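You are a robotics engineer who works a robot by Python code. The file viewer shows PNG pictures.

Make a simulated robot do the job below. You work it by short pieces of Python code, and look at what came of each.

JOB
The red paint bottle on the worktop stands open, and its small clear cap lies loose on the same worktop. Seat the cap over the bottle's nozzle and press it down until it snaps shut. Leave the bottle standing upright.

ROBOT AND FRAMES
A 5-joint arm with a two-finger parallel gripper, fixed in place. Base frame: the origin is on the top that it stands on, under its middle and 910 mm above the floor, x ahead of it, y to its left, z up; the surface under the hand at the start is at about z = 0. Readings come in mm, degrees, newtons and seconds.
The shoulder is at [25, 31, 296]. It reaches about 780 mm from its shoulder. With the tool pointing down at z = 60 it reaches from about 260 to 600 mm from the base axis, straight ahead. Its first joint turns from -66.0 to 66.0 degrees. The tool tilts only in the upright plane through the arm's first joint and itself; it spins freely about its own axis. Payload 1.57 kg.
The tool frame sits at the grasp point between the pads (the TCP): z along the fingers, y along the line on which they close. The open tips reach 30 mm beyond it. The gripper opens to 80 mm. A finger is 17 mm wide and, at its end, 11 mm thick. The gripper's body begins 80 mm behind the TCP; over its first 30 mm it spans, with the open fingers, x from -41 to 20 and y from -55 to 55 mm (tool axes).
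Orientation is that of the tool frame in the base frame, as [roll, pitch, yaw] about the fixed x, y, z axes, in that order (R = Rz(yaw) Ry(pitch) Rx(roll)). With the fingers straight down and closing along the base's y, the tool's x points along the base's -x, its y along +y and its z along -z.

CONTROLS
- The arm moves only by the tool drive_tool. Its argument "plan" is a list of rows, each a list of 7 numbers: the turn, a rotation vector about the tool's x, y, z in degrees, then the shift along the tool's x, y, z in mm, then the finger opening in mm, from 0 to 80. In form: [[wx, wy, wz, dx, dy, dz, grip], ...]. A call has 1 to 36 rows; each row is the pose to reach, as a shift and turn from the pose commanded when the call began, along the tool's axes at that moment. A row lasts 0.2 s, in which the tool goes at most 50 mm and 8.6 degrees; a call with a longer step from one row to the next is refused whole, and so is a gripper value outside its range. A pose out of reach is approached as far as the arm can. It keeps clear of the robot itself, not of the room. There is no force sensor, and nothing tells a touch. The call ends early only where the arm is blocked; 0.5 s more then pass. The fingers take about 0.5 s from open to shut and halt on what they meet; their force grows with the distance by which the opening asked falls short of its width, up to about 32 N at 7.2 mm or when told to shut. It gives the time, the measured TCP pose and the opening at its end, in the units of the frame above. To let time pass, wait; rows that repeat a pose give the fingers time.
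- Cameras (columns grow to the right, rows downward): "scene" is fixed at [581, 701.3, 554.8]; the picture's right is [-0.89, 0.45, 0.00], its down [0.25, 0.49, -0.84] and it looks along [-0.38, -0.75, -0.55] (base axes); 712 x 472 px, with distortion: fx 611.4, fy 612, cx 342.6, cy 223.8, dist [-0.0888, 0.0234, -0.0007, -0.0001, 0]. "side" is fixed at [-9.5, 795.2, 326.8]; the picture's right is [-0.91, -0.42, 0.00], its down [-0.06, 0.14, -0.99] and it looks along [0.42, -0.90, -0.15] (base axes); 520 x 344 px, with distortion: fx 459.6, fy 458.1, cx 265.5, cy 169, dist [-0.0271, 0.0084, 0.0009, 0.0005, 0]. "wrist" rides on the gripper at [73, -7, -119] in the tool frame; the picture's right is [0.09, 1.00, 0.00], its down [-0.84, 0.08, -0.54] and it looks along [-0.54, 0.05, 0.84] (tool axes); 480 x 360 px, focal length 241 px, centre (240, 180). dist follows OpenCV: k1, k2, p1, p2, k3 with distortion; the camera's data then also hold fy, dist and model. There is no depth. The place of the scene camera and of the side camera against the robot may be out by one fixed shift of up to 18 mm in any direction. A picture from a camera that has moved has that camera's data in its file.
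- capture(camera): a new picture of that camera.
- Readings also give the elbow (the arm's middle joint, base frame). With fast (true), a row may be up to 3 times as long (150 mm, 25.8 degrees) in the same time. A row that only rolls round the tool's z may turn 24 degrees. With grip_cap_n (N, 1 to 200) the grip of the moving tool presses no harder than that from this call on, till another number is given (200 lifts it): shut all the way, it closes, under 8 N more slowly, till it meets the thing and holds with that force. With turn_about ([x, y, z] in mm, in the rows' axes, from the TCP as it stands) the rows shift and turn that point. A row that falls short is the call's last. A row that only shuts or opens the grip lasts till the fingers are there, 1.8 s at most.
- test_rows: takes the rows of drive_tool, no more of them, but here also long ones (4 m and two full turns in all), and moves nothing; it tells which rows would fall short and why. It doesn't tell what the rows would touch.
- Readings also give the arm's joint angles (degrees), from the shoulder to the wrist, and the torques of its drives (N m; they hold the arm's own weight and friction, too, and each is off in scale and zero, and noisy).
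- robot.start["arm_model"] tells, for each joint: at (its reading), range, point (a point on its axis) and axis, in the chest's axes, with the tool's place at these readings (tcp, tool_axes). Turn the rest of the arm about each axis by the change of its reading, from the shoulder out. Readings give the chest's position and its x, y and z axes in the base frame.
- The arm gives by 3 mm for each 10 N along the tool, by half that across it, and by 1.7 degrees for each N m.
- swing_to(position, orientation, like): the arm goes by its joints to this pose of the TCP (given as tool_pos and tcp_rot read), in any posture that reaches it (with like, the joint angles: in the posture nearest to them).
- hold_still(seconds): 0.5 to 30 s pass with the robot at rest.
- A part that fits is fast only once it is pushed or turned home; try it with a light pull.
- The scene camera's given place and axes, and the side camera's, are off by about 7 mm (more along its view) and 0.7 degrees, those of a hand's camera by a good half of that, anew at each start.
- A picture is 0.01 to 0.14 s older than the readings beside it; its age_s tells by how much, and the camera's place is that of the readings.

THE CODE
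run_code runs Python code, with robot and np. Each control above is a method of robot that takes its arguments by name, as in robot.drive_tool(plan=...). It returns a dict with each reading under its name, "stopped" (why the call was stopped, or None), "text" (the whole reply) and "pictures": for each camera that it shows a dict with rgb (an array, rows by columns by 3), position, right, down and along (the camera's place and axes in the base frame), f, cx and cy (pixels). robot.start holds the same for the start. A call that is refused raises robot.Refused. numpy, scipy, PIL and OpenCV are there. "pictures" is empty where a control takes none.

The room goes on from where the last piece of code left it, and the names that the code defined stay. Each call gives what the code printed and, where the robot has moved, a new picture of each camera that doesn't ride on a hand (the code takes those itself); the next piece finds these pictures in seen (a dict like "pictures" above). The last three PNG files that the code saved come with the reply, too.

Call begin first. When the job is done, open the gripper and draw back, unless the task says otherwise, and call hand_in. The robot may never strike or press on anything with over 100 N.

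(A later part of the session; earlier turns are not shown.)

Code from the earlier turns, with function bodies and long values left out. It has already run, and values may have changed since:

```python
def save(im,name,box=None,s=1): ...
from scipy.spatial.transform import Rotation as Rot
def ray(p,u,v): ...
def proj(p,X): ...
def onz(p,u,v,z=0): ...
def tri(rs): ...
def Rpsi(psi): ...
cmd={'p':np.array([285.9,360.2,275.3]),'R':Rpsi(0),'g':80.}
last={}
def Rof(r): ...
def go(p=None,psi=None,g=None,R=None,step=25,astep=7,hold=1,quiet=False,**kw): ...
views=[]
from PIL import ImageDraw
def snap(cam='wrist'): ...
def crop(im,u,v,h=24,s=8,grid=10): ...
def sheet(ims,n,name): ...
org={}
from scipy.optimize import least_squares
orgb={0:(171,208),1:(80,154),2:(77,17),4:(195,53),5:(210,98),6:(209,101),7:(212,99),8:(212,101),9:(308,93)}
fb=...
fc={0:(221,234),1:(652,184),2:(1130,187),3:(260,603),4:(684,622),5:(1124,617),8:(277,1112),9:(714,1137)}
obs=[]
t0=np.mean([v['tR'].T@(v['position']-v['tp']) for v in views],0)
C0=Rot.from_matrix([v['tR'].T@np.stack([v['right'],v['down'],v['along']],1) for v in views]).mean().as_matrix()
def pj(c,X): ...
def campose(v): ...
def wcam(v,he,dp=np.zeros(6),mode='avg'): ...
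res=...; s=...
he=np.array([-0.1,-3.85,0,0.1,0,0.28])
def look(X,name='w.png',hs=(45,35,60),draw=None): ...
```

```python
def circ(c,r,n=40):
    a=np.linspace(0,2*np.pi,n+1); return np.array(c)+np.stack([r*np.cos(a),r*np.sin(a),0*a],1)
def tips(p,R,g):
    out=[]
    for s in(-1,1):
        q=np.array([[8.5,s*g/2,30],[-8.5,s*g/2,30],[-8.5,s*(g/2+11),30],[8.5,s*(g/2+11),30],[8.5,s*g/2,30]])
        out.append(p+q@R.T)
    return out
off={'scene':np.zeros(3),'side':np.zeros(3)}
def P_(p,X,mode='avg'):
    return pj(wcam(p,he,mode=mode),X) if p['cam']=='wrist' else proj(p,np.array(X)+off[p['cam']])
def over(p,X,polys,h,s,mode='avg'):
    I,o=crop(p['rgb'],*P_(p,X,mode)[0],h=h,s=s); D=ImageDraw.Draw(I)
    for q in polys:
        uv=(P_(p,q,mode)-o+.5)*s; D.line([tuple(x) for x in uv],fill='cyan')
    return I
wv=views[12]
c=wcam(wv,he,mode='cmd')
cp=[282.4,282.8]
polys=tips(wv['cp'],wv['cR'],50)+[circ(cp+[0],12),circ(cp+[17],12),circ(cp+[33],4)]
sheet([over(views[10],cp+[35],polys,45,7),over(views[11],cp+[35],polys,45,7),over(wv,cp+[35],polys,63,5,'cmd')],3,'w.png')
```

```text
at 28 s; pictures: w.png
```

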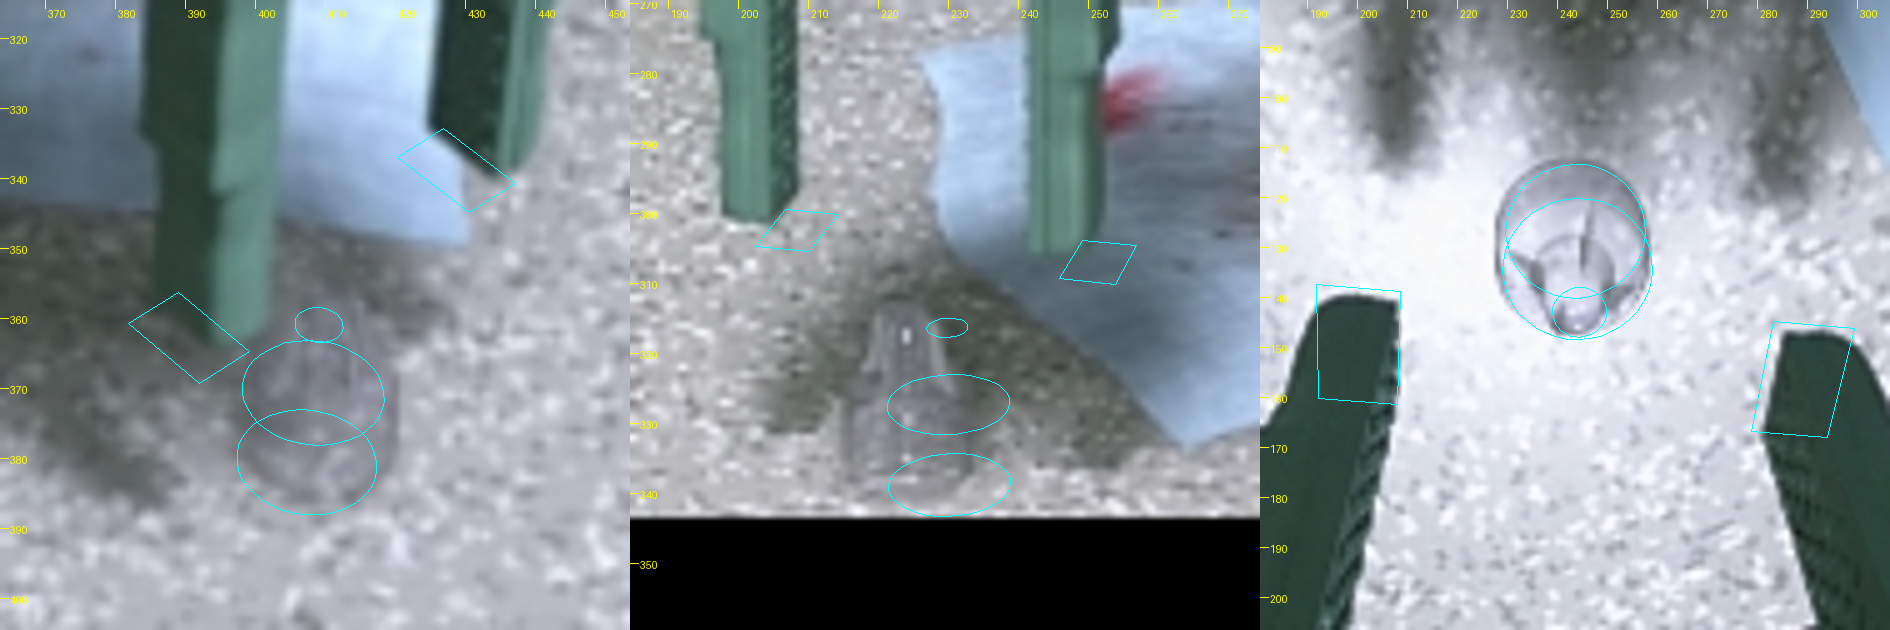

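```python
go([282.6,282.7,55],step=10,g=44)
go([282.6,282.7,35],step=5,hold=3)
o=look([282,286,20],hs=(37,30,50))
```

```text
cmd [282.6 282.7  55. ] -> [283.5, 283.3, 58.3] [179.8, -0.2, -78.3] g 43.6 stop None tq [-0.18, -5.42, 0.43, -1.95, -0.02, 0.08, -0.06]
cmd [282.6 282.7  35. ] -> [283.7, 281.2, 36.8] [179.8, -0.2, -78.3] g 43.6 stop None tq [-0.16, -6.31, 0.66, -1.87, 0.0, 0.03, -0.06]
scene 13 origin (373, 333) scale 8
side 14 origin (199, 296) scale 10
wrist 15 origin (196, 119) scale 6
at 31 s; pictures: scene, side, w.png
```

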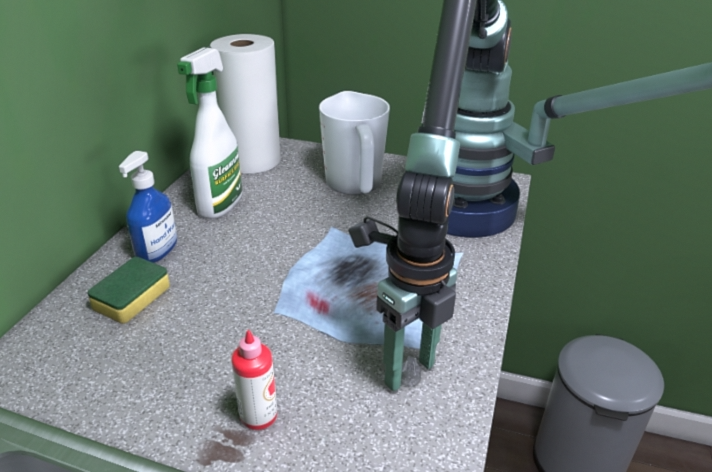

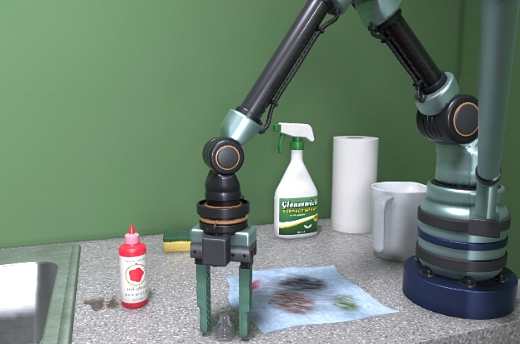

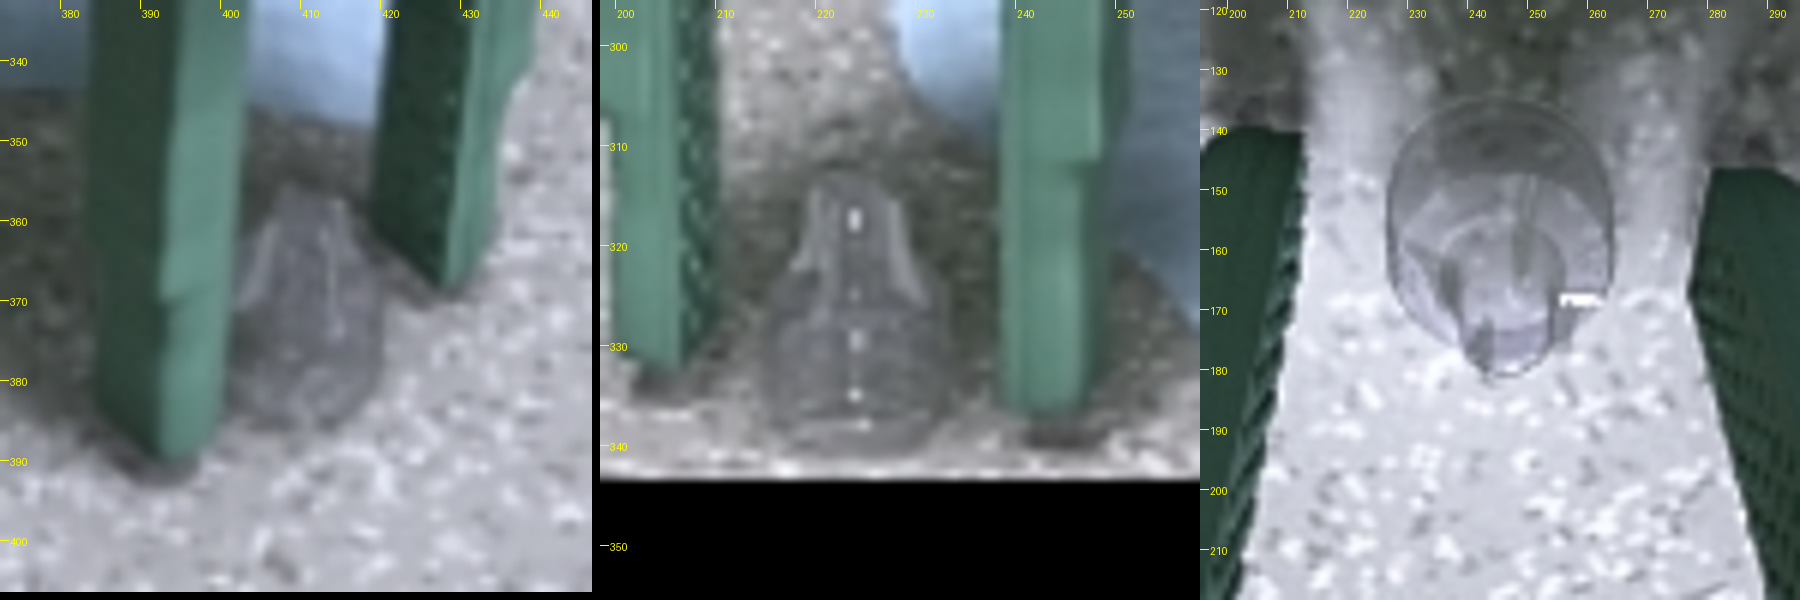

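```python
go([282.6,282.7,33],step=5,hold=3)
o=[snap(c) for c in('scene','side','wrist')]
wv=o[2]
def tc(z,r,x=0,y=0,v=None):
    v=v or wv
    return v['cp']+circ([x,y,z],r)@v['cR'].T
polys=tips(wv['cp'],wv['cR'],44)+[tc(34,12.3),tc(17,12.3),tc(0,4)]
sheet([over(wv,cp+[20],polys,45,10,'cmd'),crop(o[1]['rgb'],224,320,h=30,s=15)[0]],2,'w.png')
```

```text
cmd [282.6 282.7  33. ] -> [283.3, 283.2, 33.4] [179.8, -0.2, -78.3] g 43.6 stop None tq [-0.25, -6.03, 0.59, -1.68, 0.02, -0.02, -0.04]
at 32 s; pictures: scene, side, w.png
```

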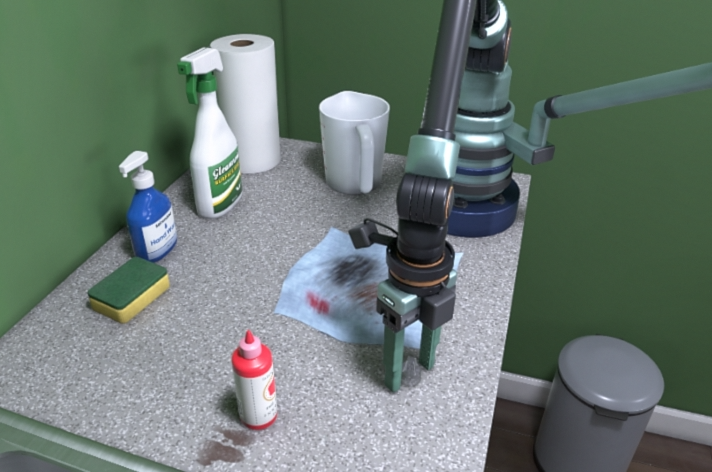

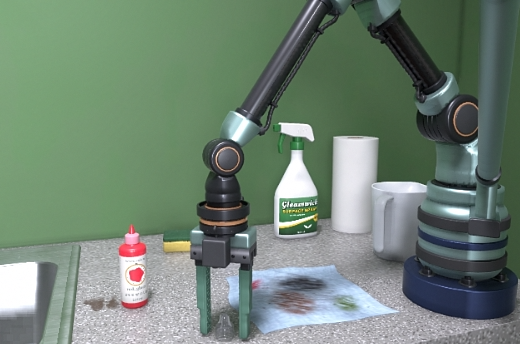

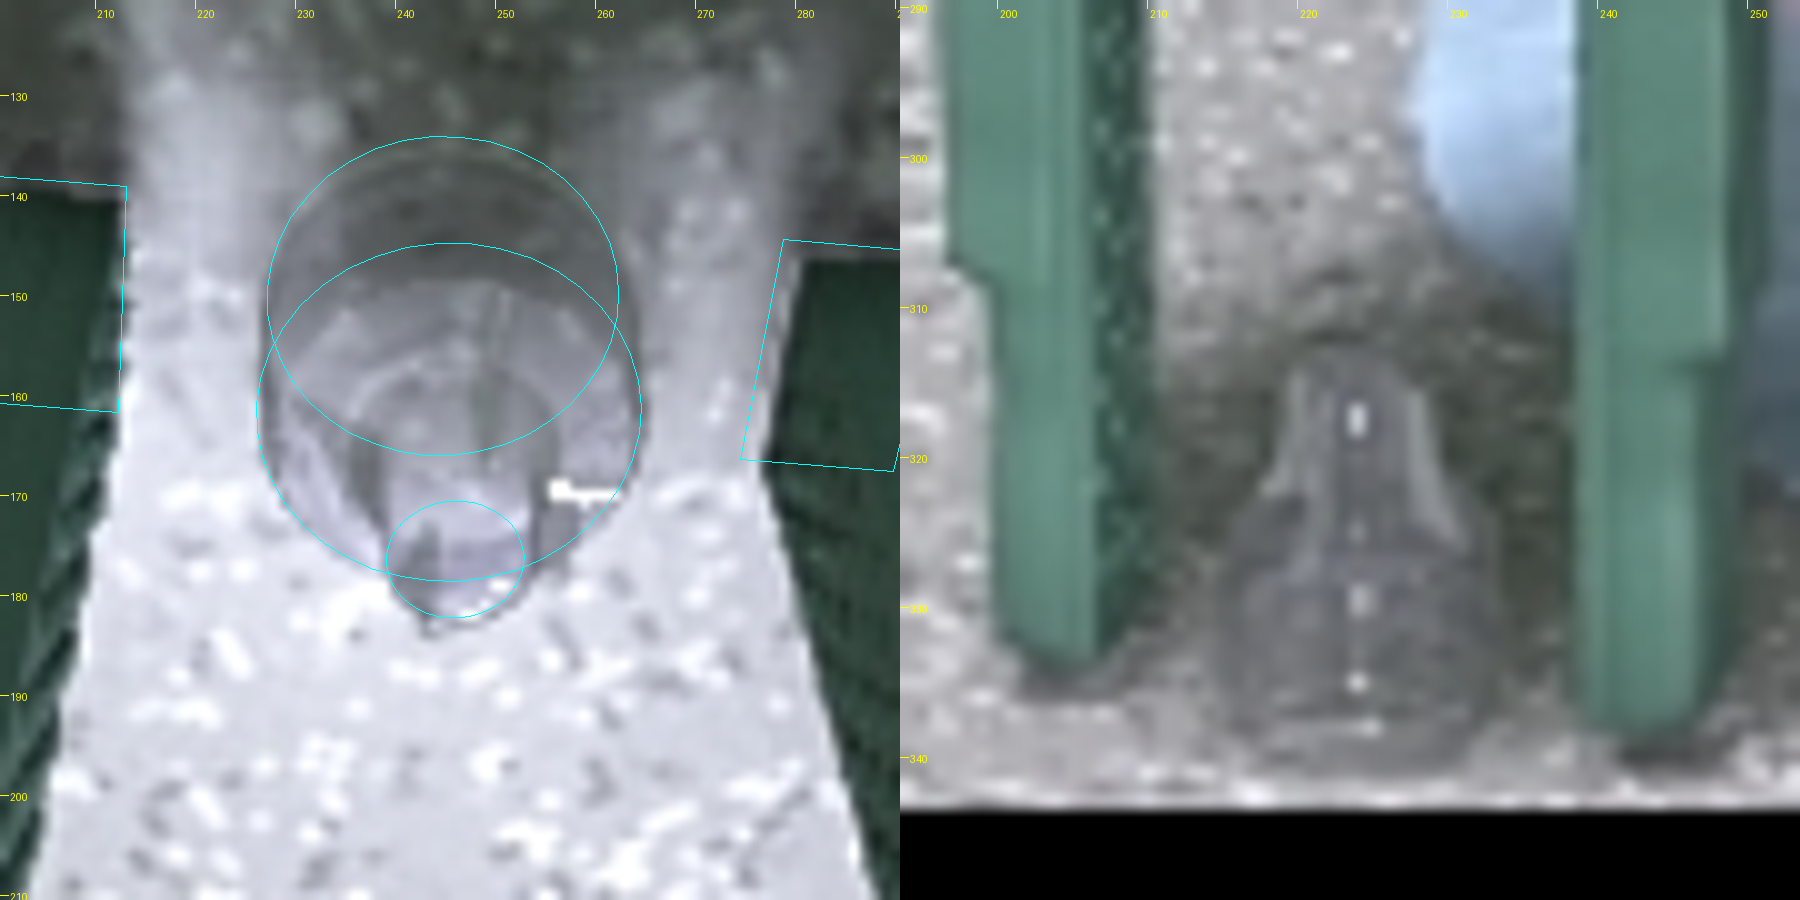

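```python
go(g=30,hold=2,grip_cap_n=22)
go(g=0,hold=5)
o=look([282,286,20],hs=(37,30,50))
```

```text
cmd [282.6 282.7  33. ] -> [283.3, 283.1, 33.5] [179.8, -0.2, -78.3] g 29.9 stop None tq [-0.19, -5.81, 0.55, -1.7, -0.02, -0.03, -0.06]
cmd [282.6 282.7  33. ] -> [283.3, 283.1, 33.4] [179.8, -0.2, -78.3] g 25.5 stop None tq [-0.28, -5.9, 0.49, -1.75, 0.01, 0.01, -0.08]
scene 19 origin (373, 333) scale 8
side 20 origin (199, 296) scale 10
wrist 21 origin (196, 119) scale 6
at 35 s; pictures: scene, side, w.png
```

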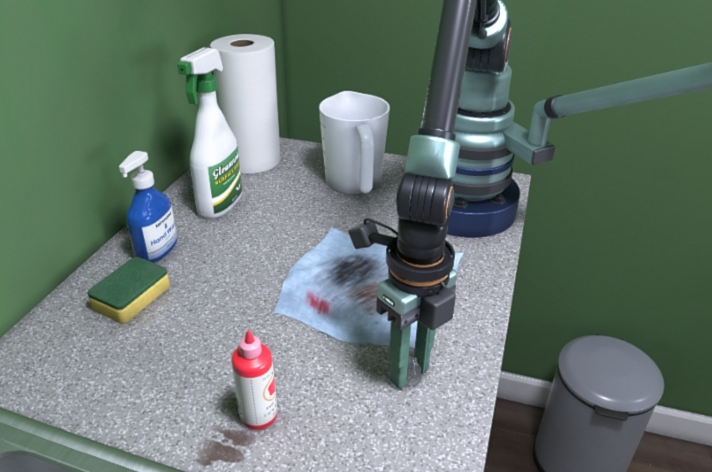

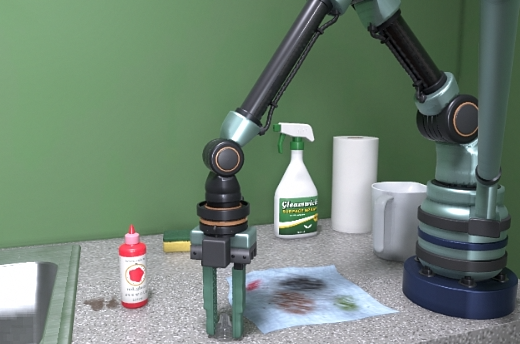

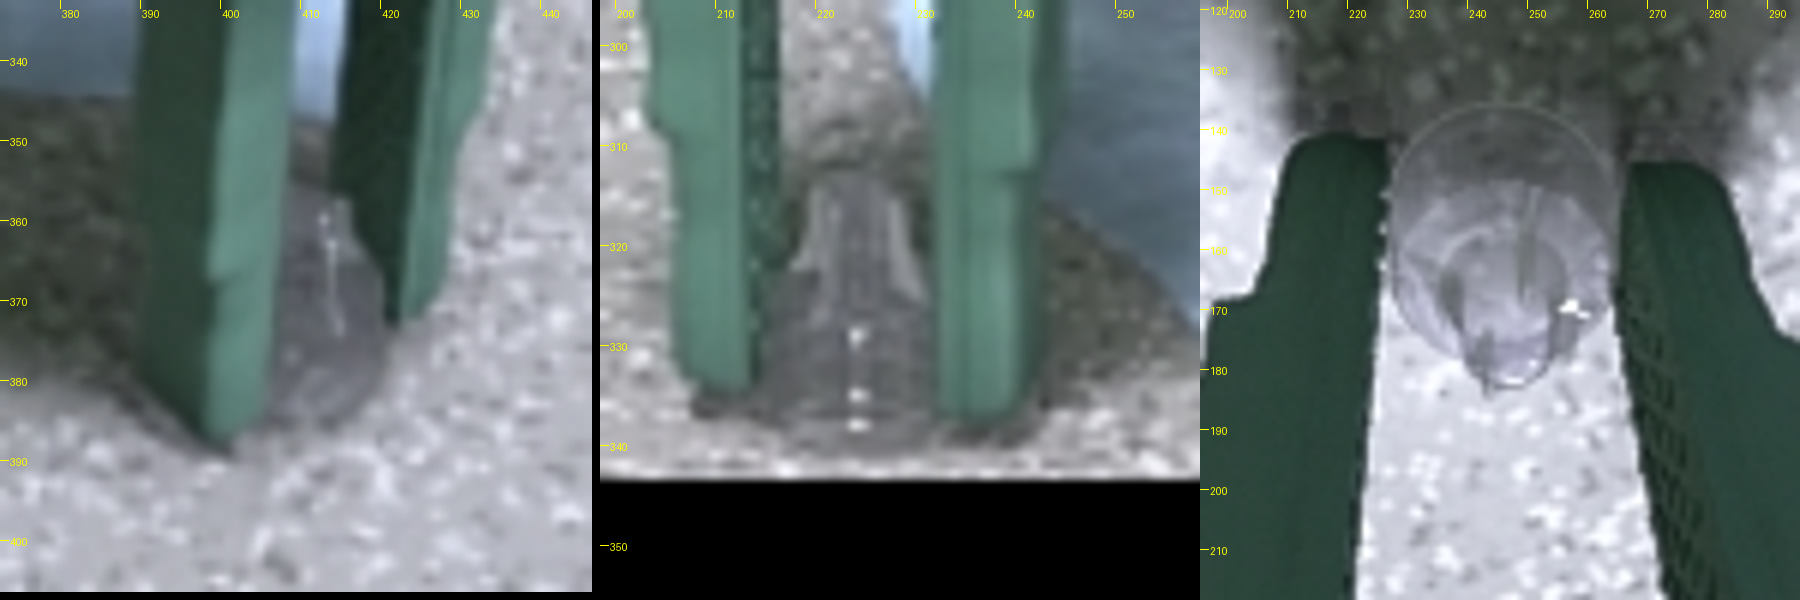

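```python
go([282.6,282.7,60],step=8)
go([282.6,282.7,200],step=25)
o0=look([282.6,282.7,180],name='a.png',hs=(37,30,50))
go([462.3,256.2,200],step=25)
go([462.3,256.2,185],step=5,hold=3)
o=look([462.3,256.2,140],hs=(43,37,50))
```

```text
cmd [282.6 282.7  60. ] -> [284.3, 282.4, 59.9] [179.8, -0.2, -78.3] g 25.5 stop None tq [-0.06, -5.64, 0.68, -2.37, -0.02, 0.1, -0.01]
cmd [282.6 282.7 200. ] -> [281.6, 279.5, 201.8] [179.7, -0.2, -78.3] g 25.1 stop None tq [-0.65, -5.49, 0.34, -2.43, -0.01, 0.06, -0.01]
scene 22 origin (381, 223) scale 8
side 23 origin (198, 182) scale 10
wrist 24 origin (193, 112) scale 6
cmd [462.3 256.2 200. ] -> [462.9, 257.0, 201.2] [179.8, -0.1, -78.1] g 25.1 stop None tq [-0.27, -8.06, 0.46, -2.59, -0.04, -0.06, -0.04]
cmd [462.3 256.2 185. ] -> [462.3, 256.1, 186.5] [179.8, -0.1, -78.2] g 25.1 stop None tq [-0.09, -7.87, 0.66, -2.63, 0.02, 0.02, -0.04]
scene 25 origin (204, 283) scale 7
side 26 origin (99, 184) scale 8
wrist 27 origin (194, 93) scale 6
at 41 s; pictures: scene, side, a.png, w.png
```

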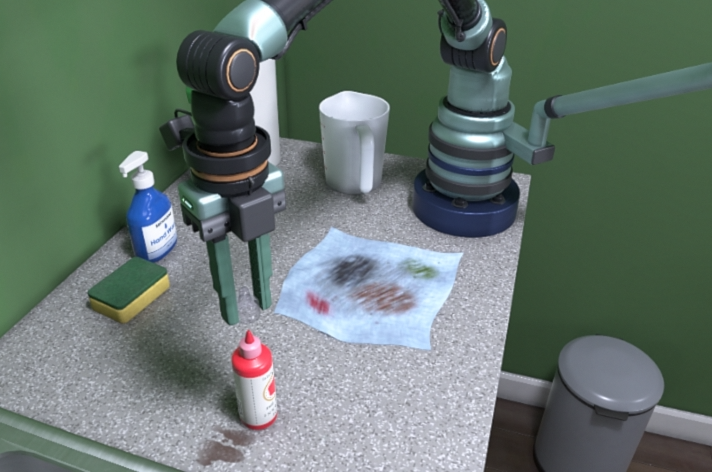

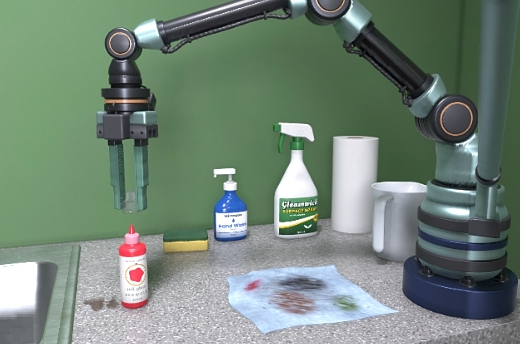

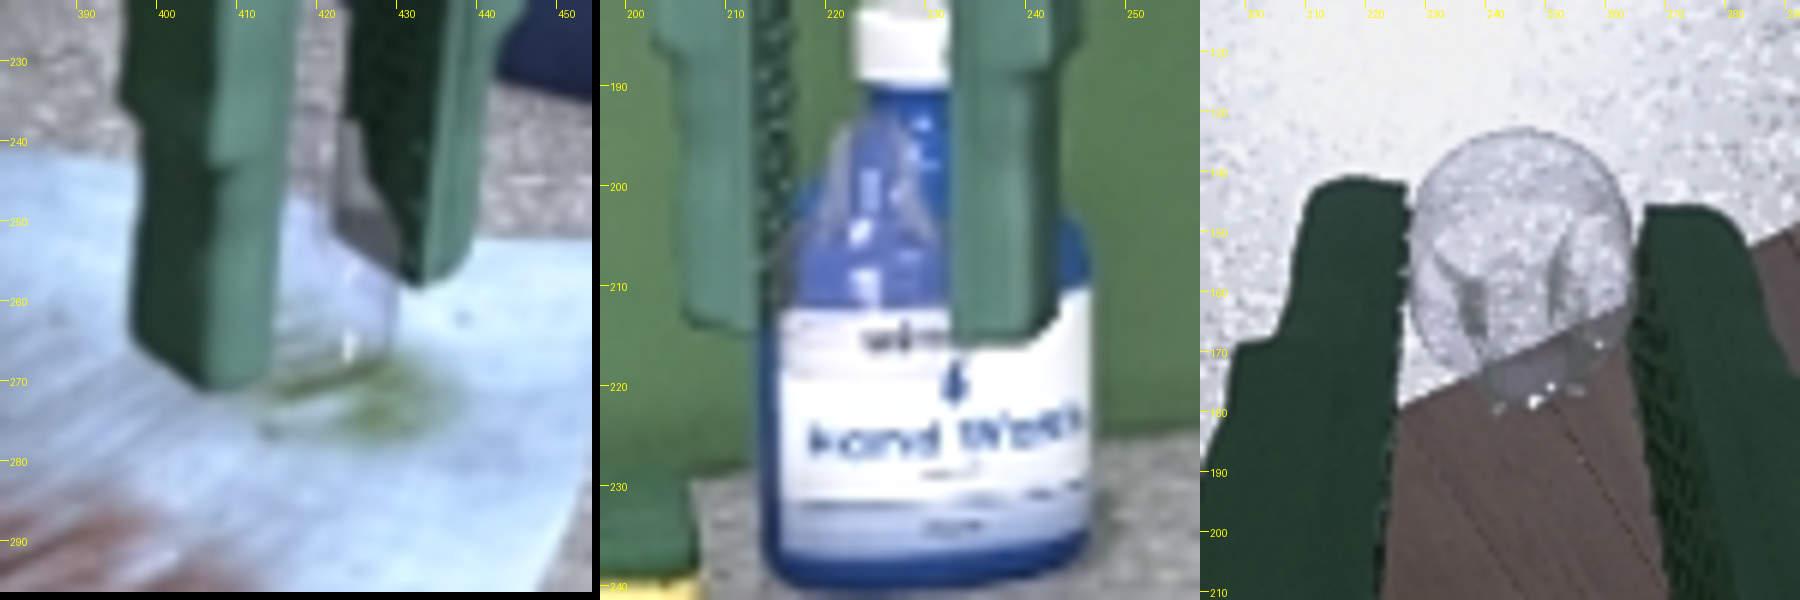

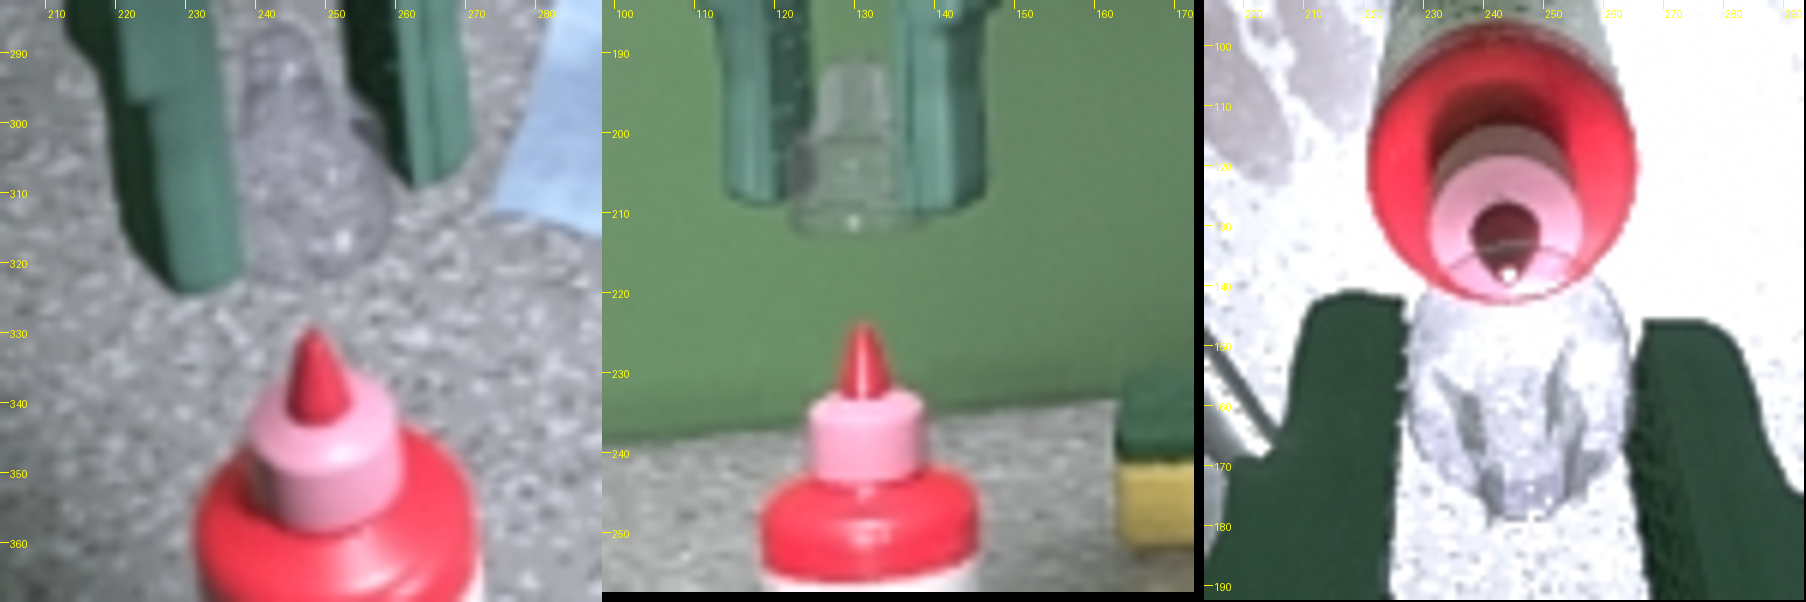

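```python
ims=[]
for k in(21,24,27):
    ims.append(crop(views[k]['rgb'],245,157,h=32,s=10)[0])
sheet(ims,3,'a.png')
sheet([crop(views[26]['rgb'],130,218,h=32,s=14)[0],crop(views[25]['rgb'],247,322,h=40,s=11)[0]],2,'b.png')
```

```text
at 41 s; pictures: a.png, b.png
```

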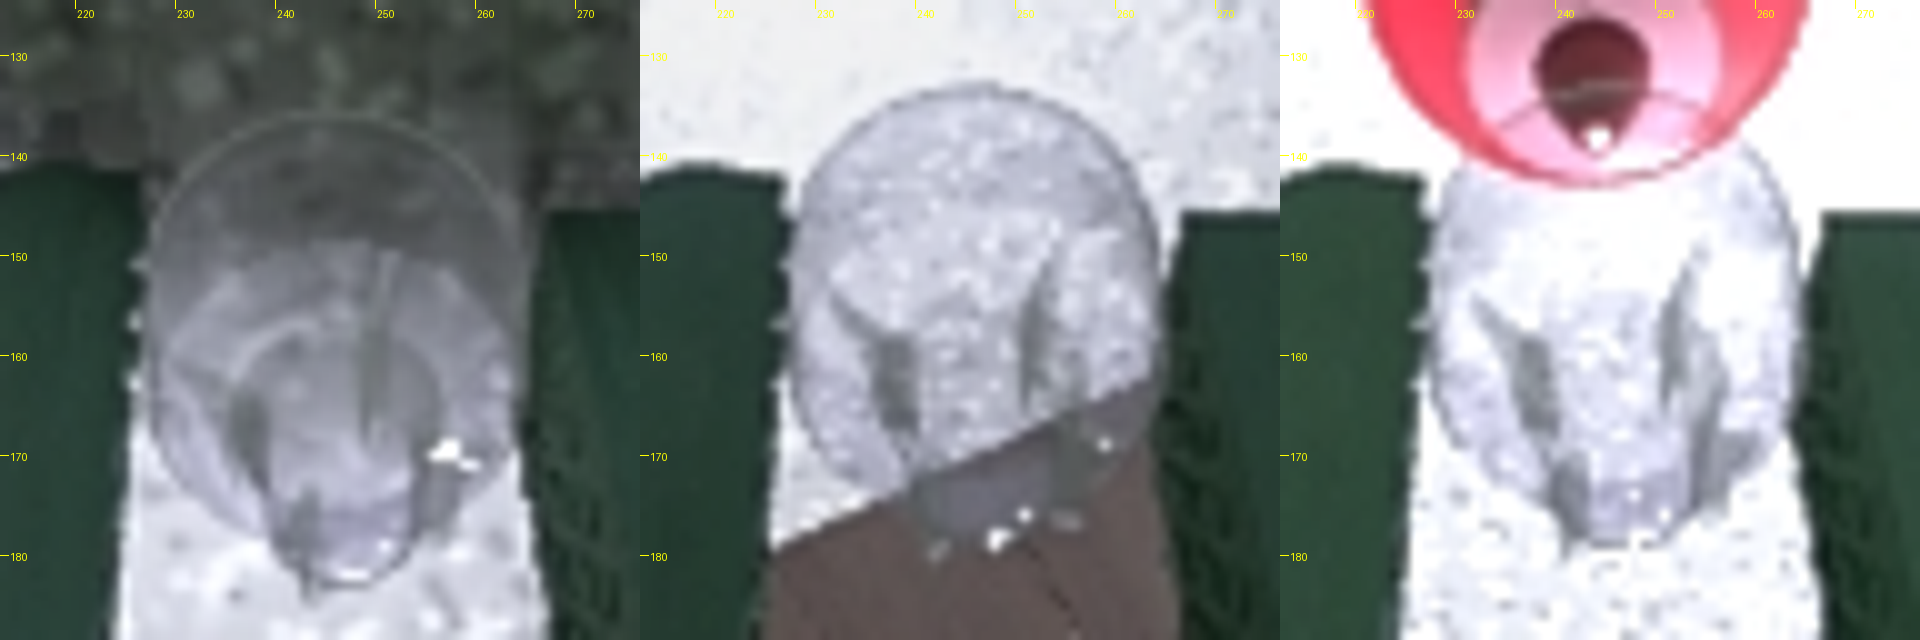

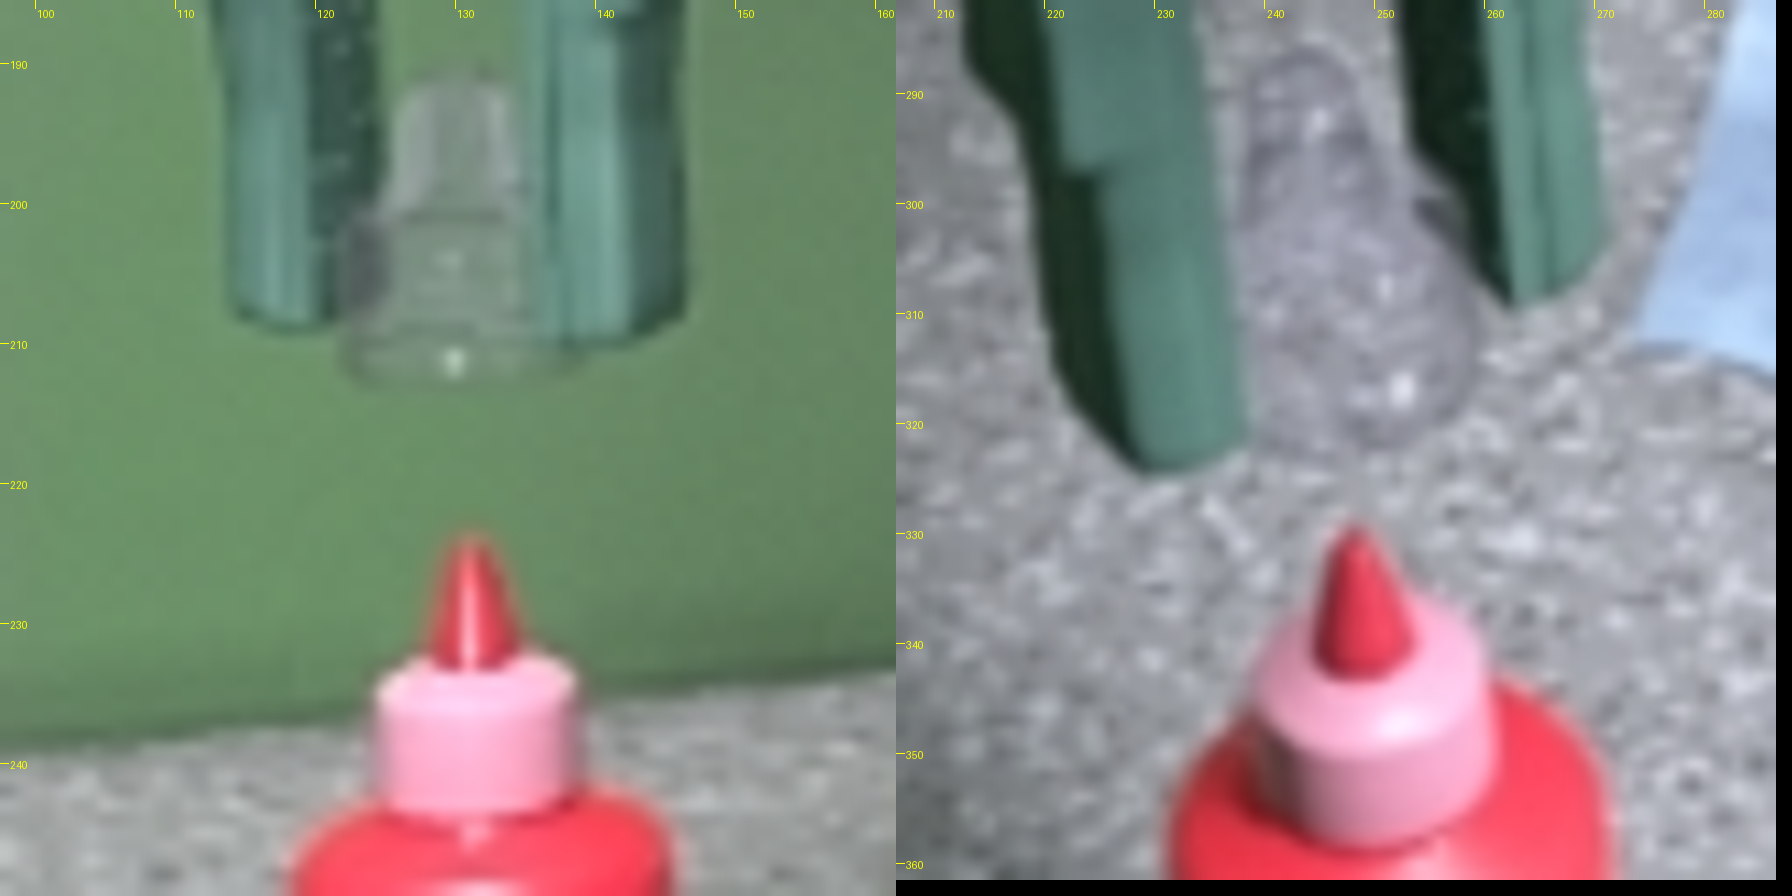

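```python
from scipy.ndimage import map_coordinates,gaussian_filter
Ct=C0@Rot.from_rotvec(he[3:6],degrees=True).as_matrix()
tcam=dict(position=t0+he[:3],right=Ct[:,0],down=Ct[:,1],along=Ct[:,2],f=240.9,cx=239.5,cy=179.5)
def t_onz(u,v,z):
    d=Ct@np.array([(u-239.5)/240.9,(v-179.5)/240.9,1]); o=tcam['position']; return o+d*(z-o[2])/d[2]
def arcfit(img,x0,z,angs,kind,w=2.5,fixr=None):
    # img scalar; kind 'dark','bright','up' (rises outward),'down'
    x=np.array(x0,float)
    for it in range(3):
        pts=[]
        for a in np.radians(angs):
            t=np.linspace(-w,w,51); e=np.array([np.cos(a),np.sin(a),0])
            X=np.array([x[0],x[1],z])+np.outer(x[2]+t,e); uv=pj(tcam,X)
            pr=gaussian_filter(map_coordinates(img,[uv[:,1],uv[:,0]],order=3),2,mode='nearest')
            sc_={'dark':-pr,'bright':pr,'up':np.gradient(pr),'down':-np.gradient(pr)}[kind]
            pts.append(X[np.argmax(sc_)][:2])
        pts=np.array(pts)
        s=least_squares(lambda q:np.linalg.norm(pts-q[:2],axis=1)-(fixr or q[2]),x,loss='soft_l1',f_scale=.15); x=s.x
        if fixr: x[2]=fixr
        w=min(w,1.5)
    return np.round(x,2),round(float(np.median(abs(s.fun))),2)
G=lambda k:views[k]['rgb'].astype(float).mean(2)
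print('rim on table',arcfit(G(21),[0,0.5,12.4],33.5,np.arange(-60,61,4),'bright',1.5,12.5))
print('rim held',arcfit(G(24),[2,0.5,12.4],33.5,np.arange(-75,76,4),'dark',1.5),arcfit(G(24),[2,0.5,12.4],33.5,np.arange(-75,76,4),'dark',1.5,12.5))
print('top',t_onz(246.5,183.2,2.5),t_onz(246.3,179.4,2.5))
v=views[27]
Gg=v['rgb'][...,1].astype(float)
for z in (66,68,70): print('collar',z,arcfit(Gg,[0,0,10.8],z,np.r_[np.arange(60,110,3),np.arange(-110,-60,3)],'down',2),arcfit(Gg,[0,0,4.5],z-3,np.arange(-100,100,5),'up',2), t_onz(244.3,138.2,z-15))
print('shoulder',arcfit(Gg,[0,0,20],89,np.r_[np.arange(70,140,3),np.arange(-140,-70,3)],'up',3))
```

```text
rim on table (array([-1.05,  0.67, 12.5 ]), 0.07)
rim held (array([ 0.61,  0.52, 12.24]), 0.07) (array([ 0.3 ,  0.49, 12.5 ]), 0.09)
top [-6.24785027  0.99316859  2.5       ] [-3.54794115  0.59140535  2.5       ]
collar 66 (array([ 2.07, -0.28, 10.18]), 0.05) (array([ 2.4 , -0.41,  4.68]), 0.06) [ 2.15003957 -0.21940161 51.        ]
collar 68 (array([ 1.29, -0.16, 10.29]), 0.06) (array([ 1.62, -0.29,  4.73]), 0.06) [ 1.30818676 -0.09637001 53.        ]
collar 70 (array([ 0.54, -0.05, 10.4 ]), 0.06) (array([ 0.84, -0.18,  4.79]), 0.06) [ 0.46633395  0.02666159 55.        ]
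shoulder (array([ 1.52, -0.42, 20.12]), 0.09)
at 41 s; pictures: none, as the robot has not moved
```

```python
def tmove(dx=0,dy=0,dz=0,**kw):
    return go(cmd['p']+cmd['R']@np.array([dx,dy,dz]),**kw)
tmove(0.3,-0.4,20,step=4,hold=3)
def look2(name='w.png'):
    o=[snap(c) for c in('scene','side','wrist')]
    print('views',len(views)-3,len(views)-2,len(views)-1)
    sheet([crop(o[0]['rgb'],250,337,h=32,s=10)[0],crop(o[1]['rgb'],131,229,h=23,s=14)[0],crop(o[2]['rgb'],245,150,h=40,s=8)[0]],3,name)
    return o
o=look2()
```

```text
cmd [462.8 256.  165. ] -> [461.8, 255.1, 165.2] [179.8, -0.1, -78.2] g 25.1 stop None tq [-0.23, -8.12, 0.51, -2.72, -0.03, -0.01, -0.06]
views 28 29 30
at 43 s; pictures: scene, side, w.png
```

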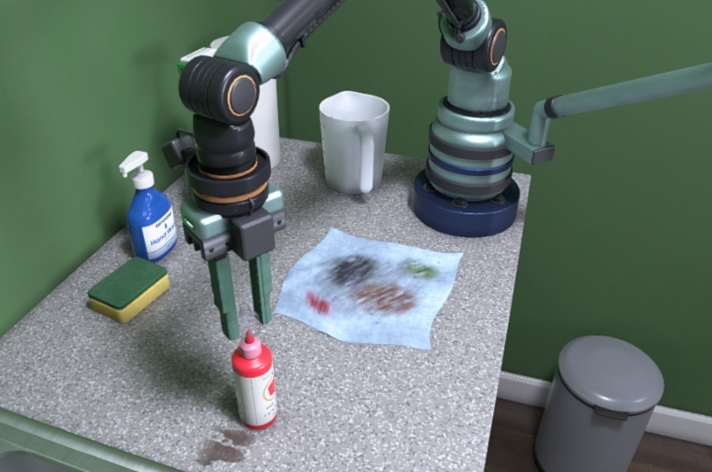

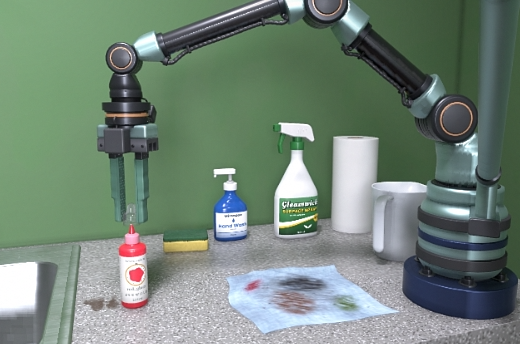

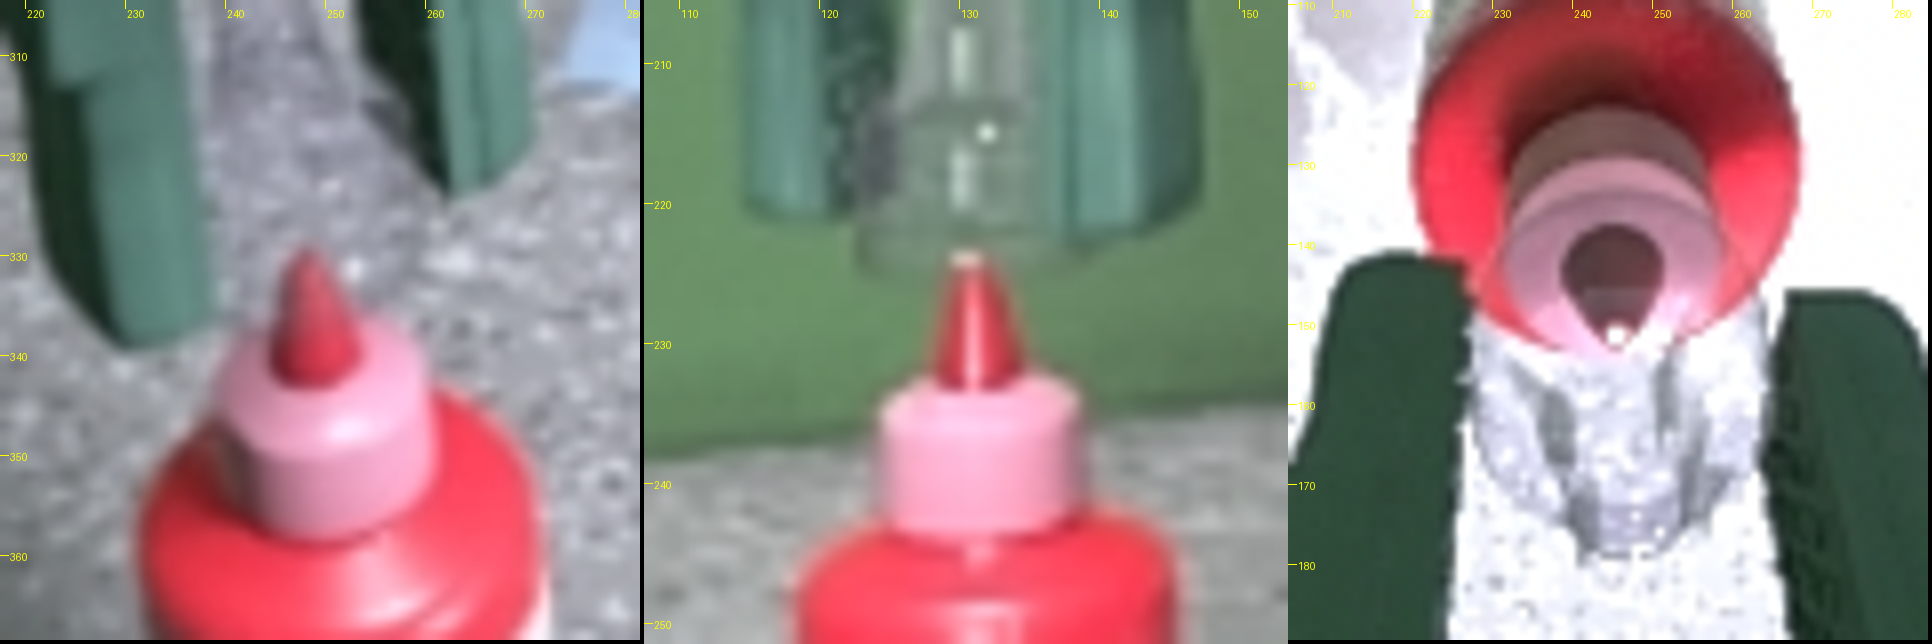

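```python
def meas(k,zc):
    Gg=views[k]['rgb'][...,1].astype(float)
    print(k,'nozzle base',arcfit(Gg,[0.5,0,4.7],zc-3,np.arange(-100,100,5),'up',2),'shoulder',arcfit(Gg,[1,0,20],zc+21,np.r_[np.arange(30,100,3),np.arange(-100,-30,3)],'up',2.5))
meas(27,68.8); meas(30,48.8)
tmove(0,0,10,step=2.5,hold=3)
o=look2(); meas(len(views)-1,38.8)
```

```text
27 nozzle base (array([ 1.3 , -0.25,  4.76]), 0.06) shoulder (array([ 1.43, -0.42, 20.22]), 0.18)
30 nozzle base (array([0.17, 0.5 , 4.77]), 0.05) shoulder (array([ 2.5 , -0.03, 19.96]), 0.24)
cmd [462.8 256.  155. ] -> [462.2, 256.7, 154.8] [179.8, 0.0, -78.2] g 25.1 stop None tq [-0.12, -8.09, 0.62, -2.75, -0.03, 0.04, -0.06]
views 31 32 33
33 nozzle base (array([-0.12,  0.58,  4.89]), 0.06) shoulder (array([ 2.5 ,  0.17, 20.12]), 0.21)
at 45 s; pictures: scene, side, w.png
```

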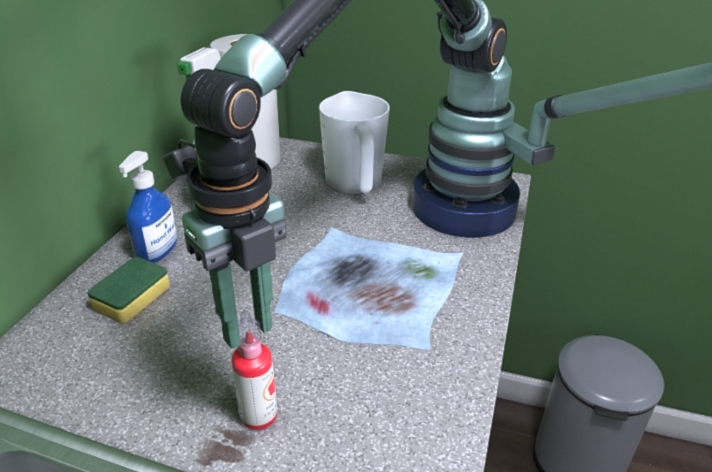

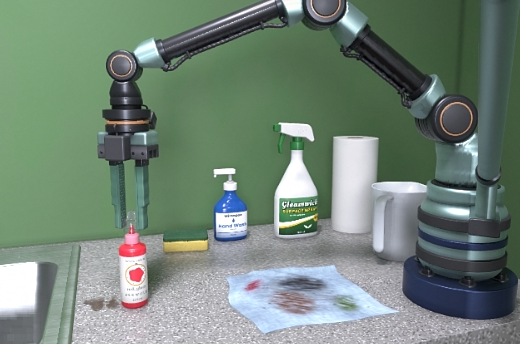

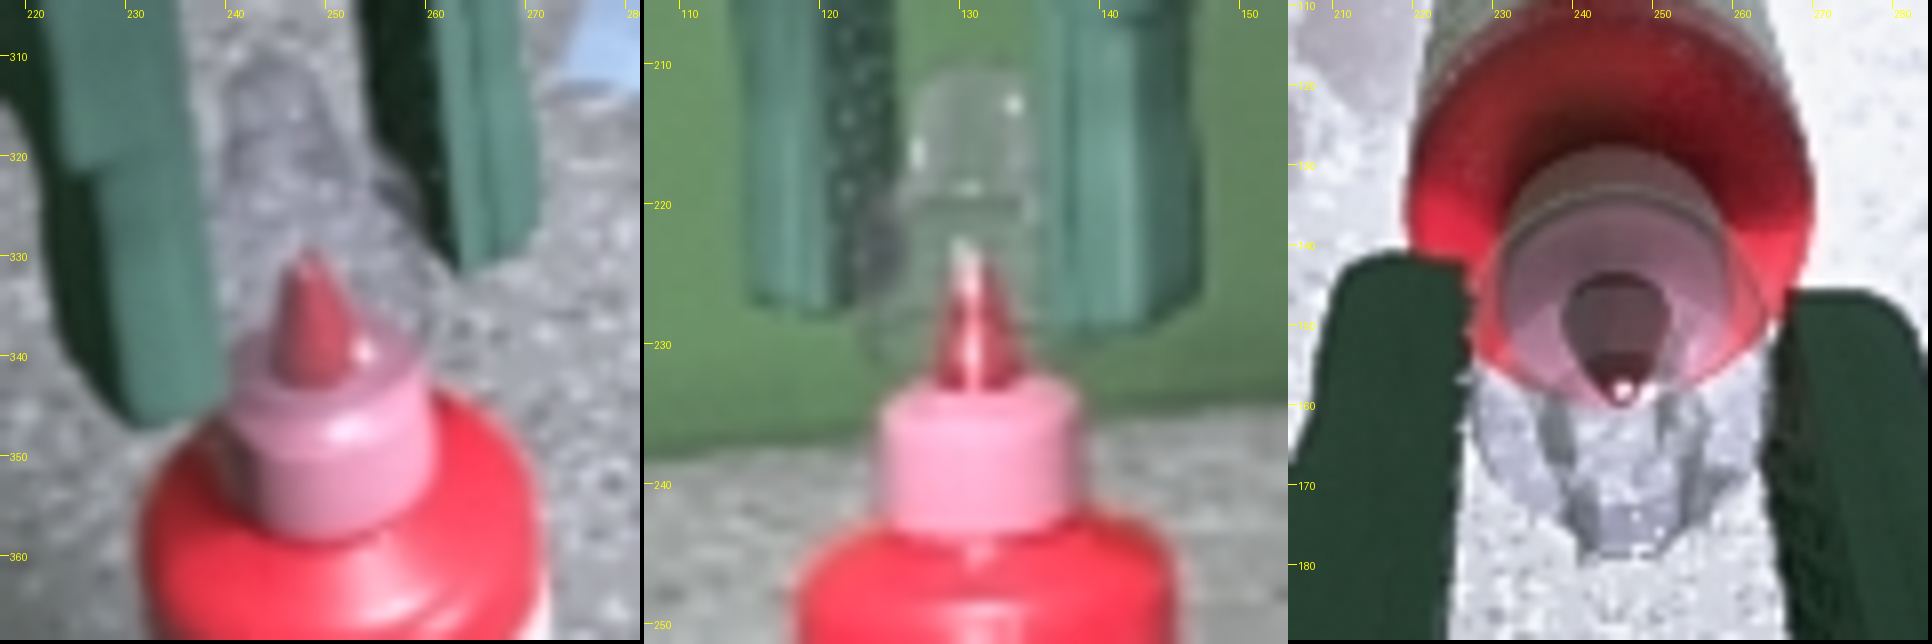

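```python
tmove(-0.7,0,2,step=1,hold=3)
meas((snap(),len(views)-1)[1],36.8)
tmove(0,0,5,step=1,hold=3)
o=look2(); meas(len(views)-1,31.8)
```

```text
cmd [462.6 256.7 153. ] -> [461.1, 256.9, 152.7] [179.8, 0.0, -78.2] g 25.1 stop None tq [-0.11, -7.82, 0.76, -2.47, 0.03, -0.02, -0.04]
34 nozzle base (array([ 0.66, -0.16,  4.85]), 0.06) shoulder (array([ 3.43, -0.64, 19.88]), 0.15)
cmd [462.6 256.7 148. ] -> [461.3, 255.2, 147.5] [179.8, 0.0, -78.2] g 25.1 stop None tq [0.08, -7.38, 0.65, -2.36, -0.01, 0.07, -0.1]
views 35 36 37
37 nozzle base (array([1.  , 0.39, 4.71]), 0.06) shoulder (array([ 3.54, -0.09, 19.93]), 0.25)
at 48 s; pictures: scene, side, w.png
```

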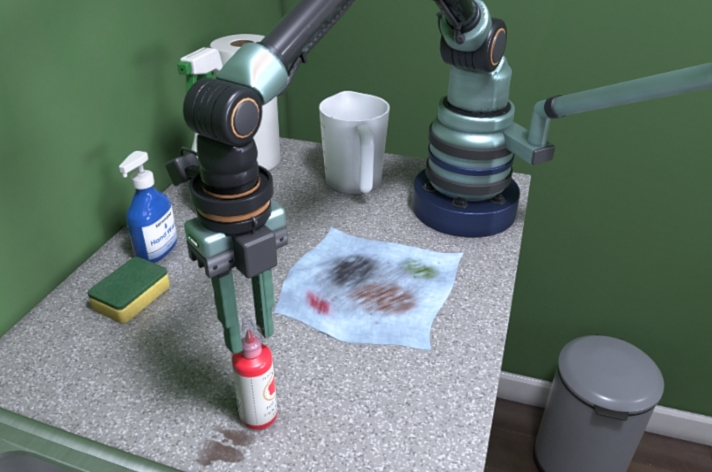

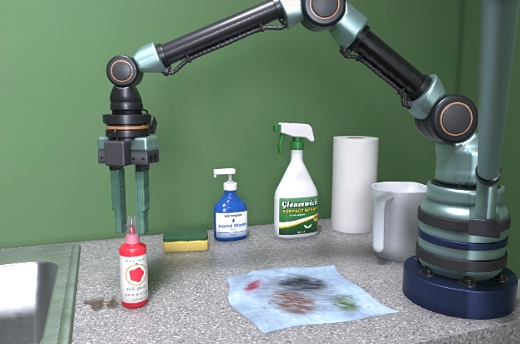

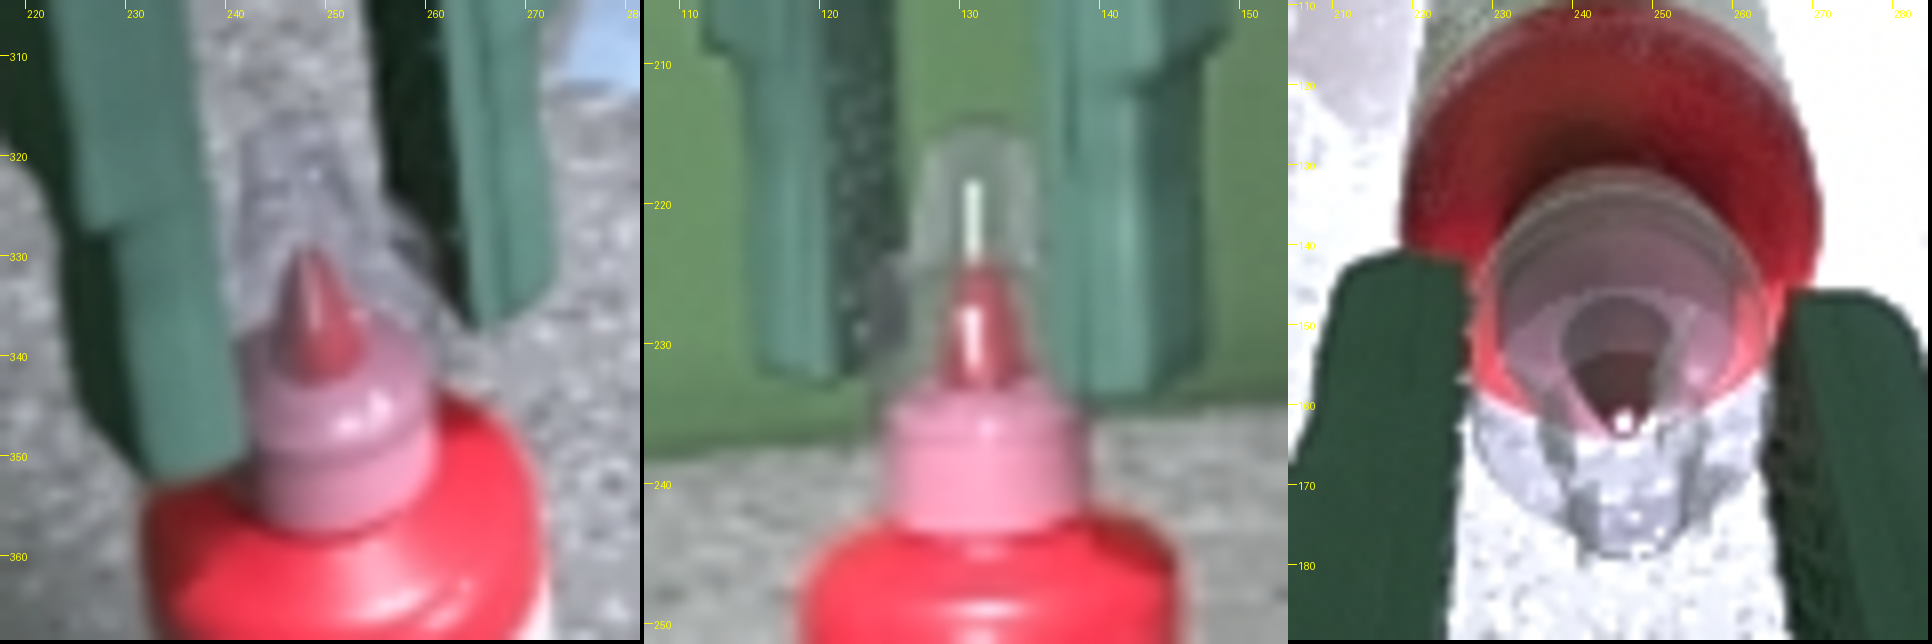

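```python
def F(r=None):
    r=r or last
    return round((r['joint torques'][1]+8.0)/0.49,1)
for i in range(4):
    r=tmove(0,0,1.5,step=1,hold=2); print('   F~',F())
    if F()>6: break
o=look2()
```

```text
cmd [462.6 256.7 146.5] -> [463.4, 258.3, 146.5] [179.8, -0.1, -78.2] g 25.1 stop None tq [-0.45, -8.15, 0.58, -2.52, 0.04, -0.13, -0.03]
   F~ -0.3
cmd [462.6 256.7 145. ] -> [462.2, 256.6, 144.3] [179.8, -0.1, -78.2] g 25.1 stop None tq [-0.38, -7.81, 0.6, -2.55, 0.03, -0.1, -0.05]
   F~ 0.4
cmd [462.6 256.7 143.5] -> [462.1, 257.0, 144.2] [179.8, -0.1, -78.2] g 25.1 stop None tq [-0.21, -7.5, 0.91, -2.54, 0.0, -0.09, -0.03]
   F~ 1.0
cmd [462.6 256.7 142. ] -> [462.9, 257.5, 141.3] [179.7, -0.1, -78.0] g 25.1 stop None tq [-0.3, -8.27, 0.6, -2.54, -0.01, -0.17, -0.02]
   F~ -0.6
views 38 39 40
at 51 s; pictures: scene, side, w.png
```

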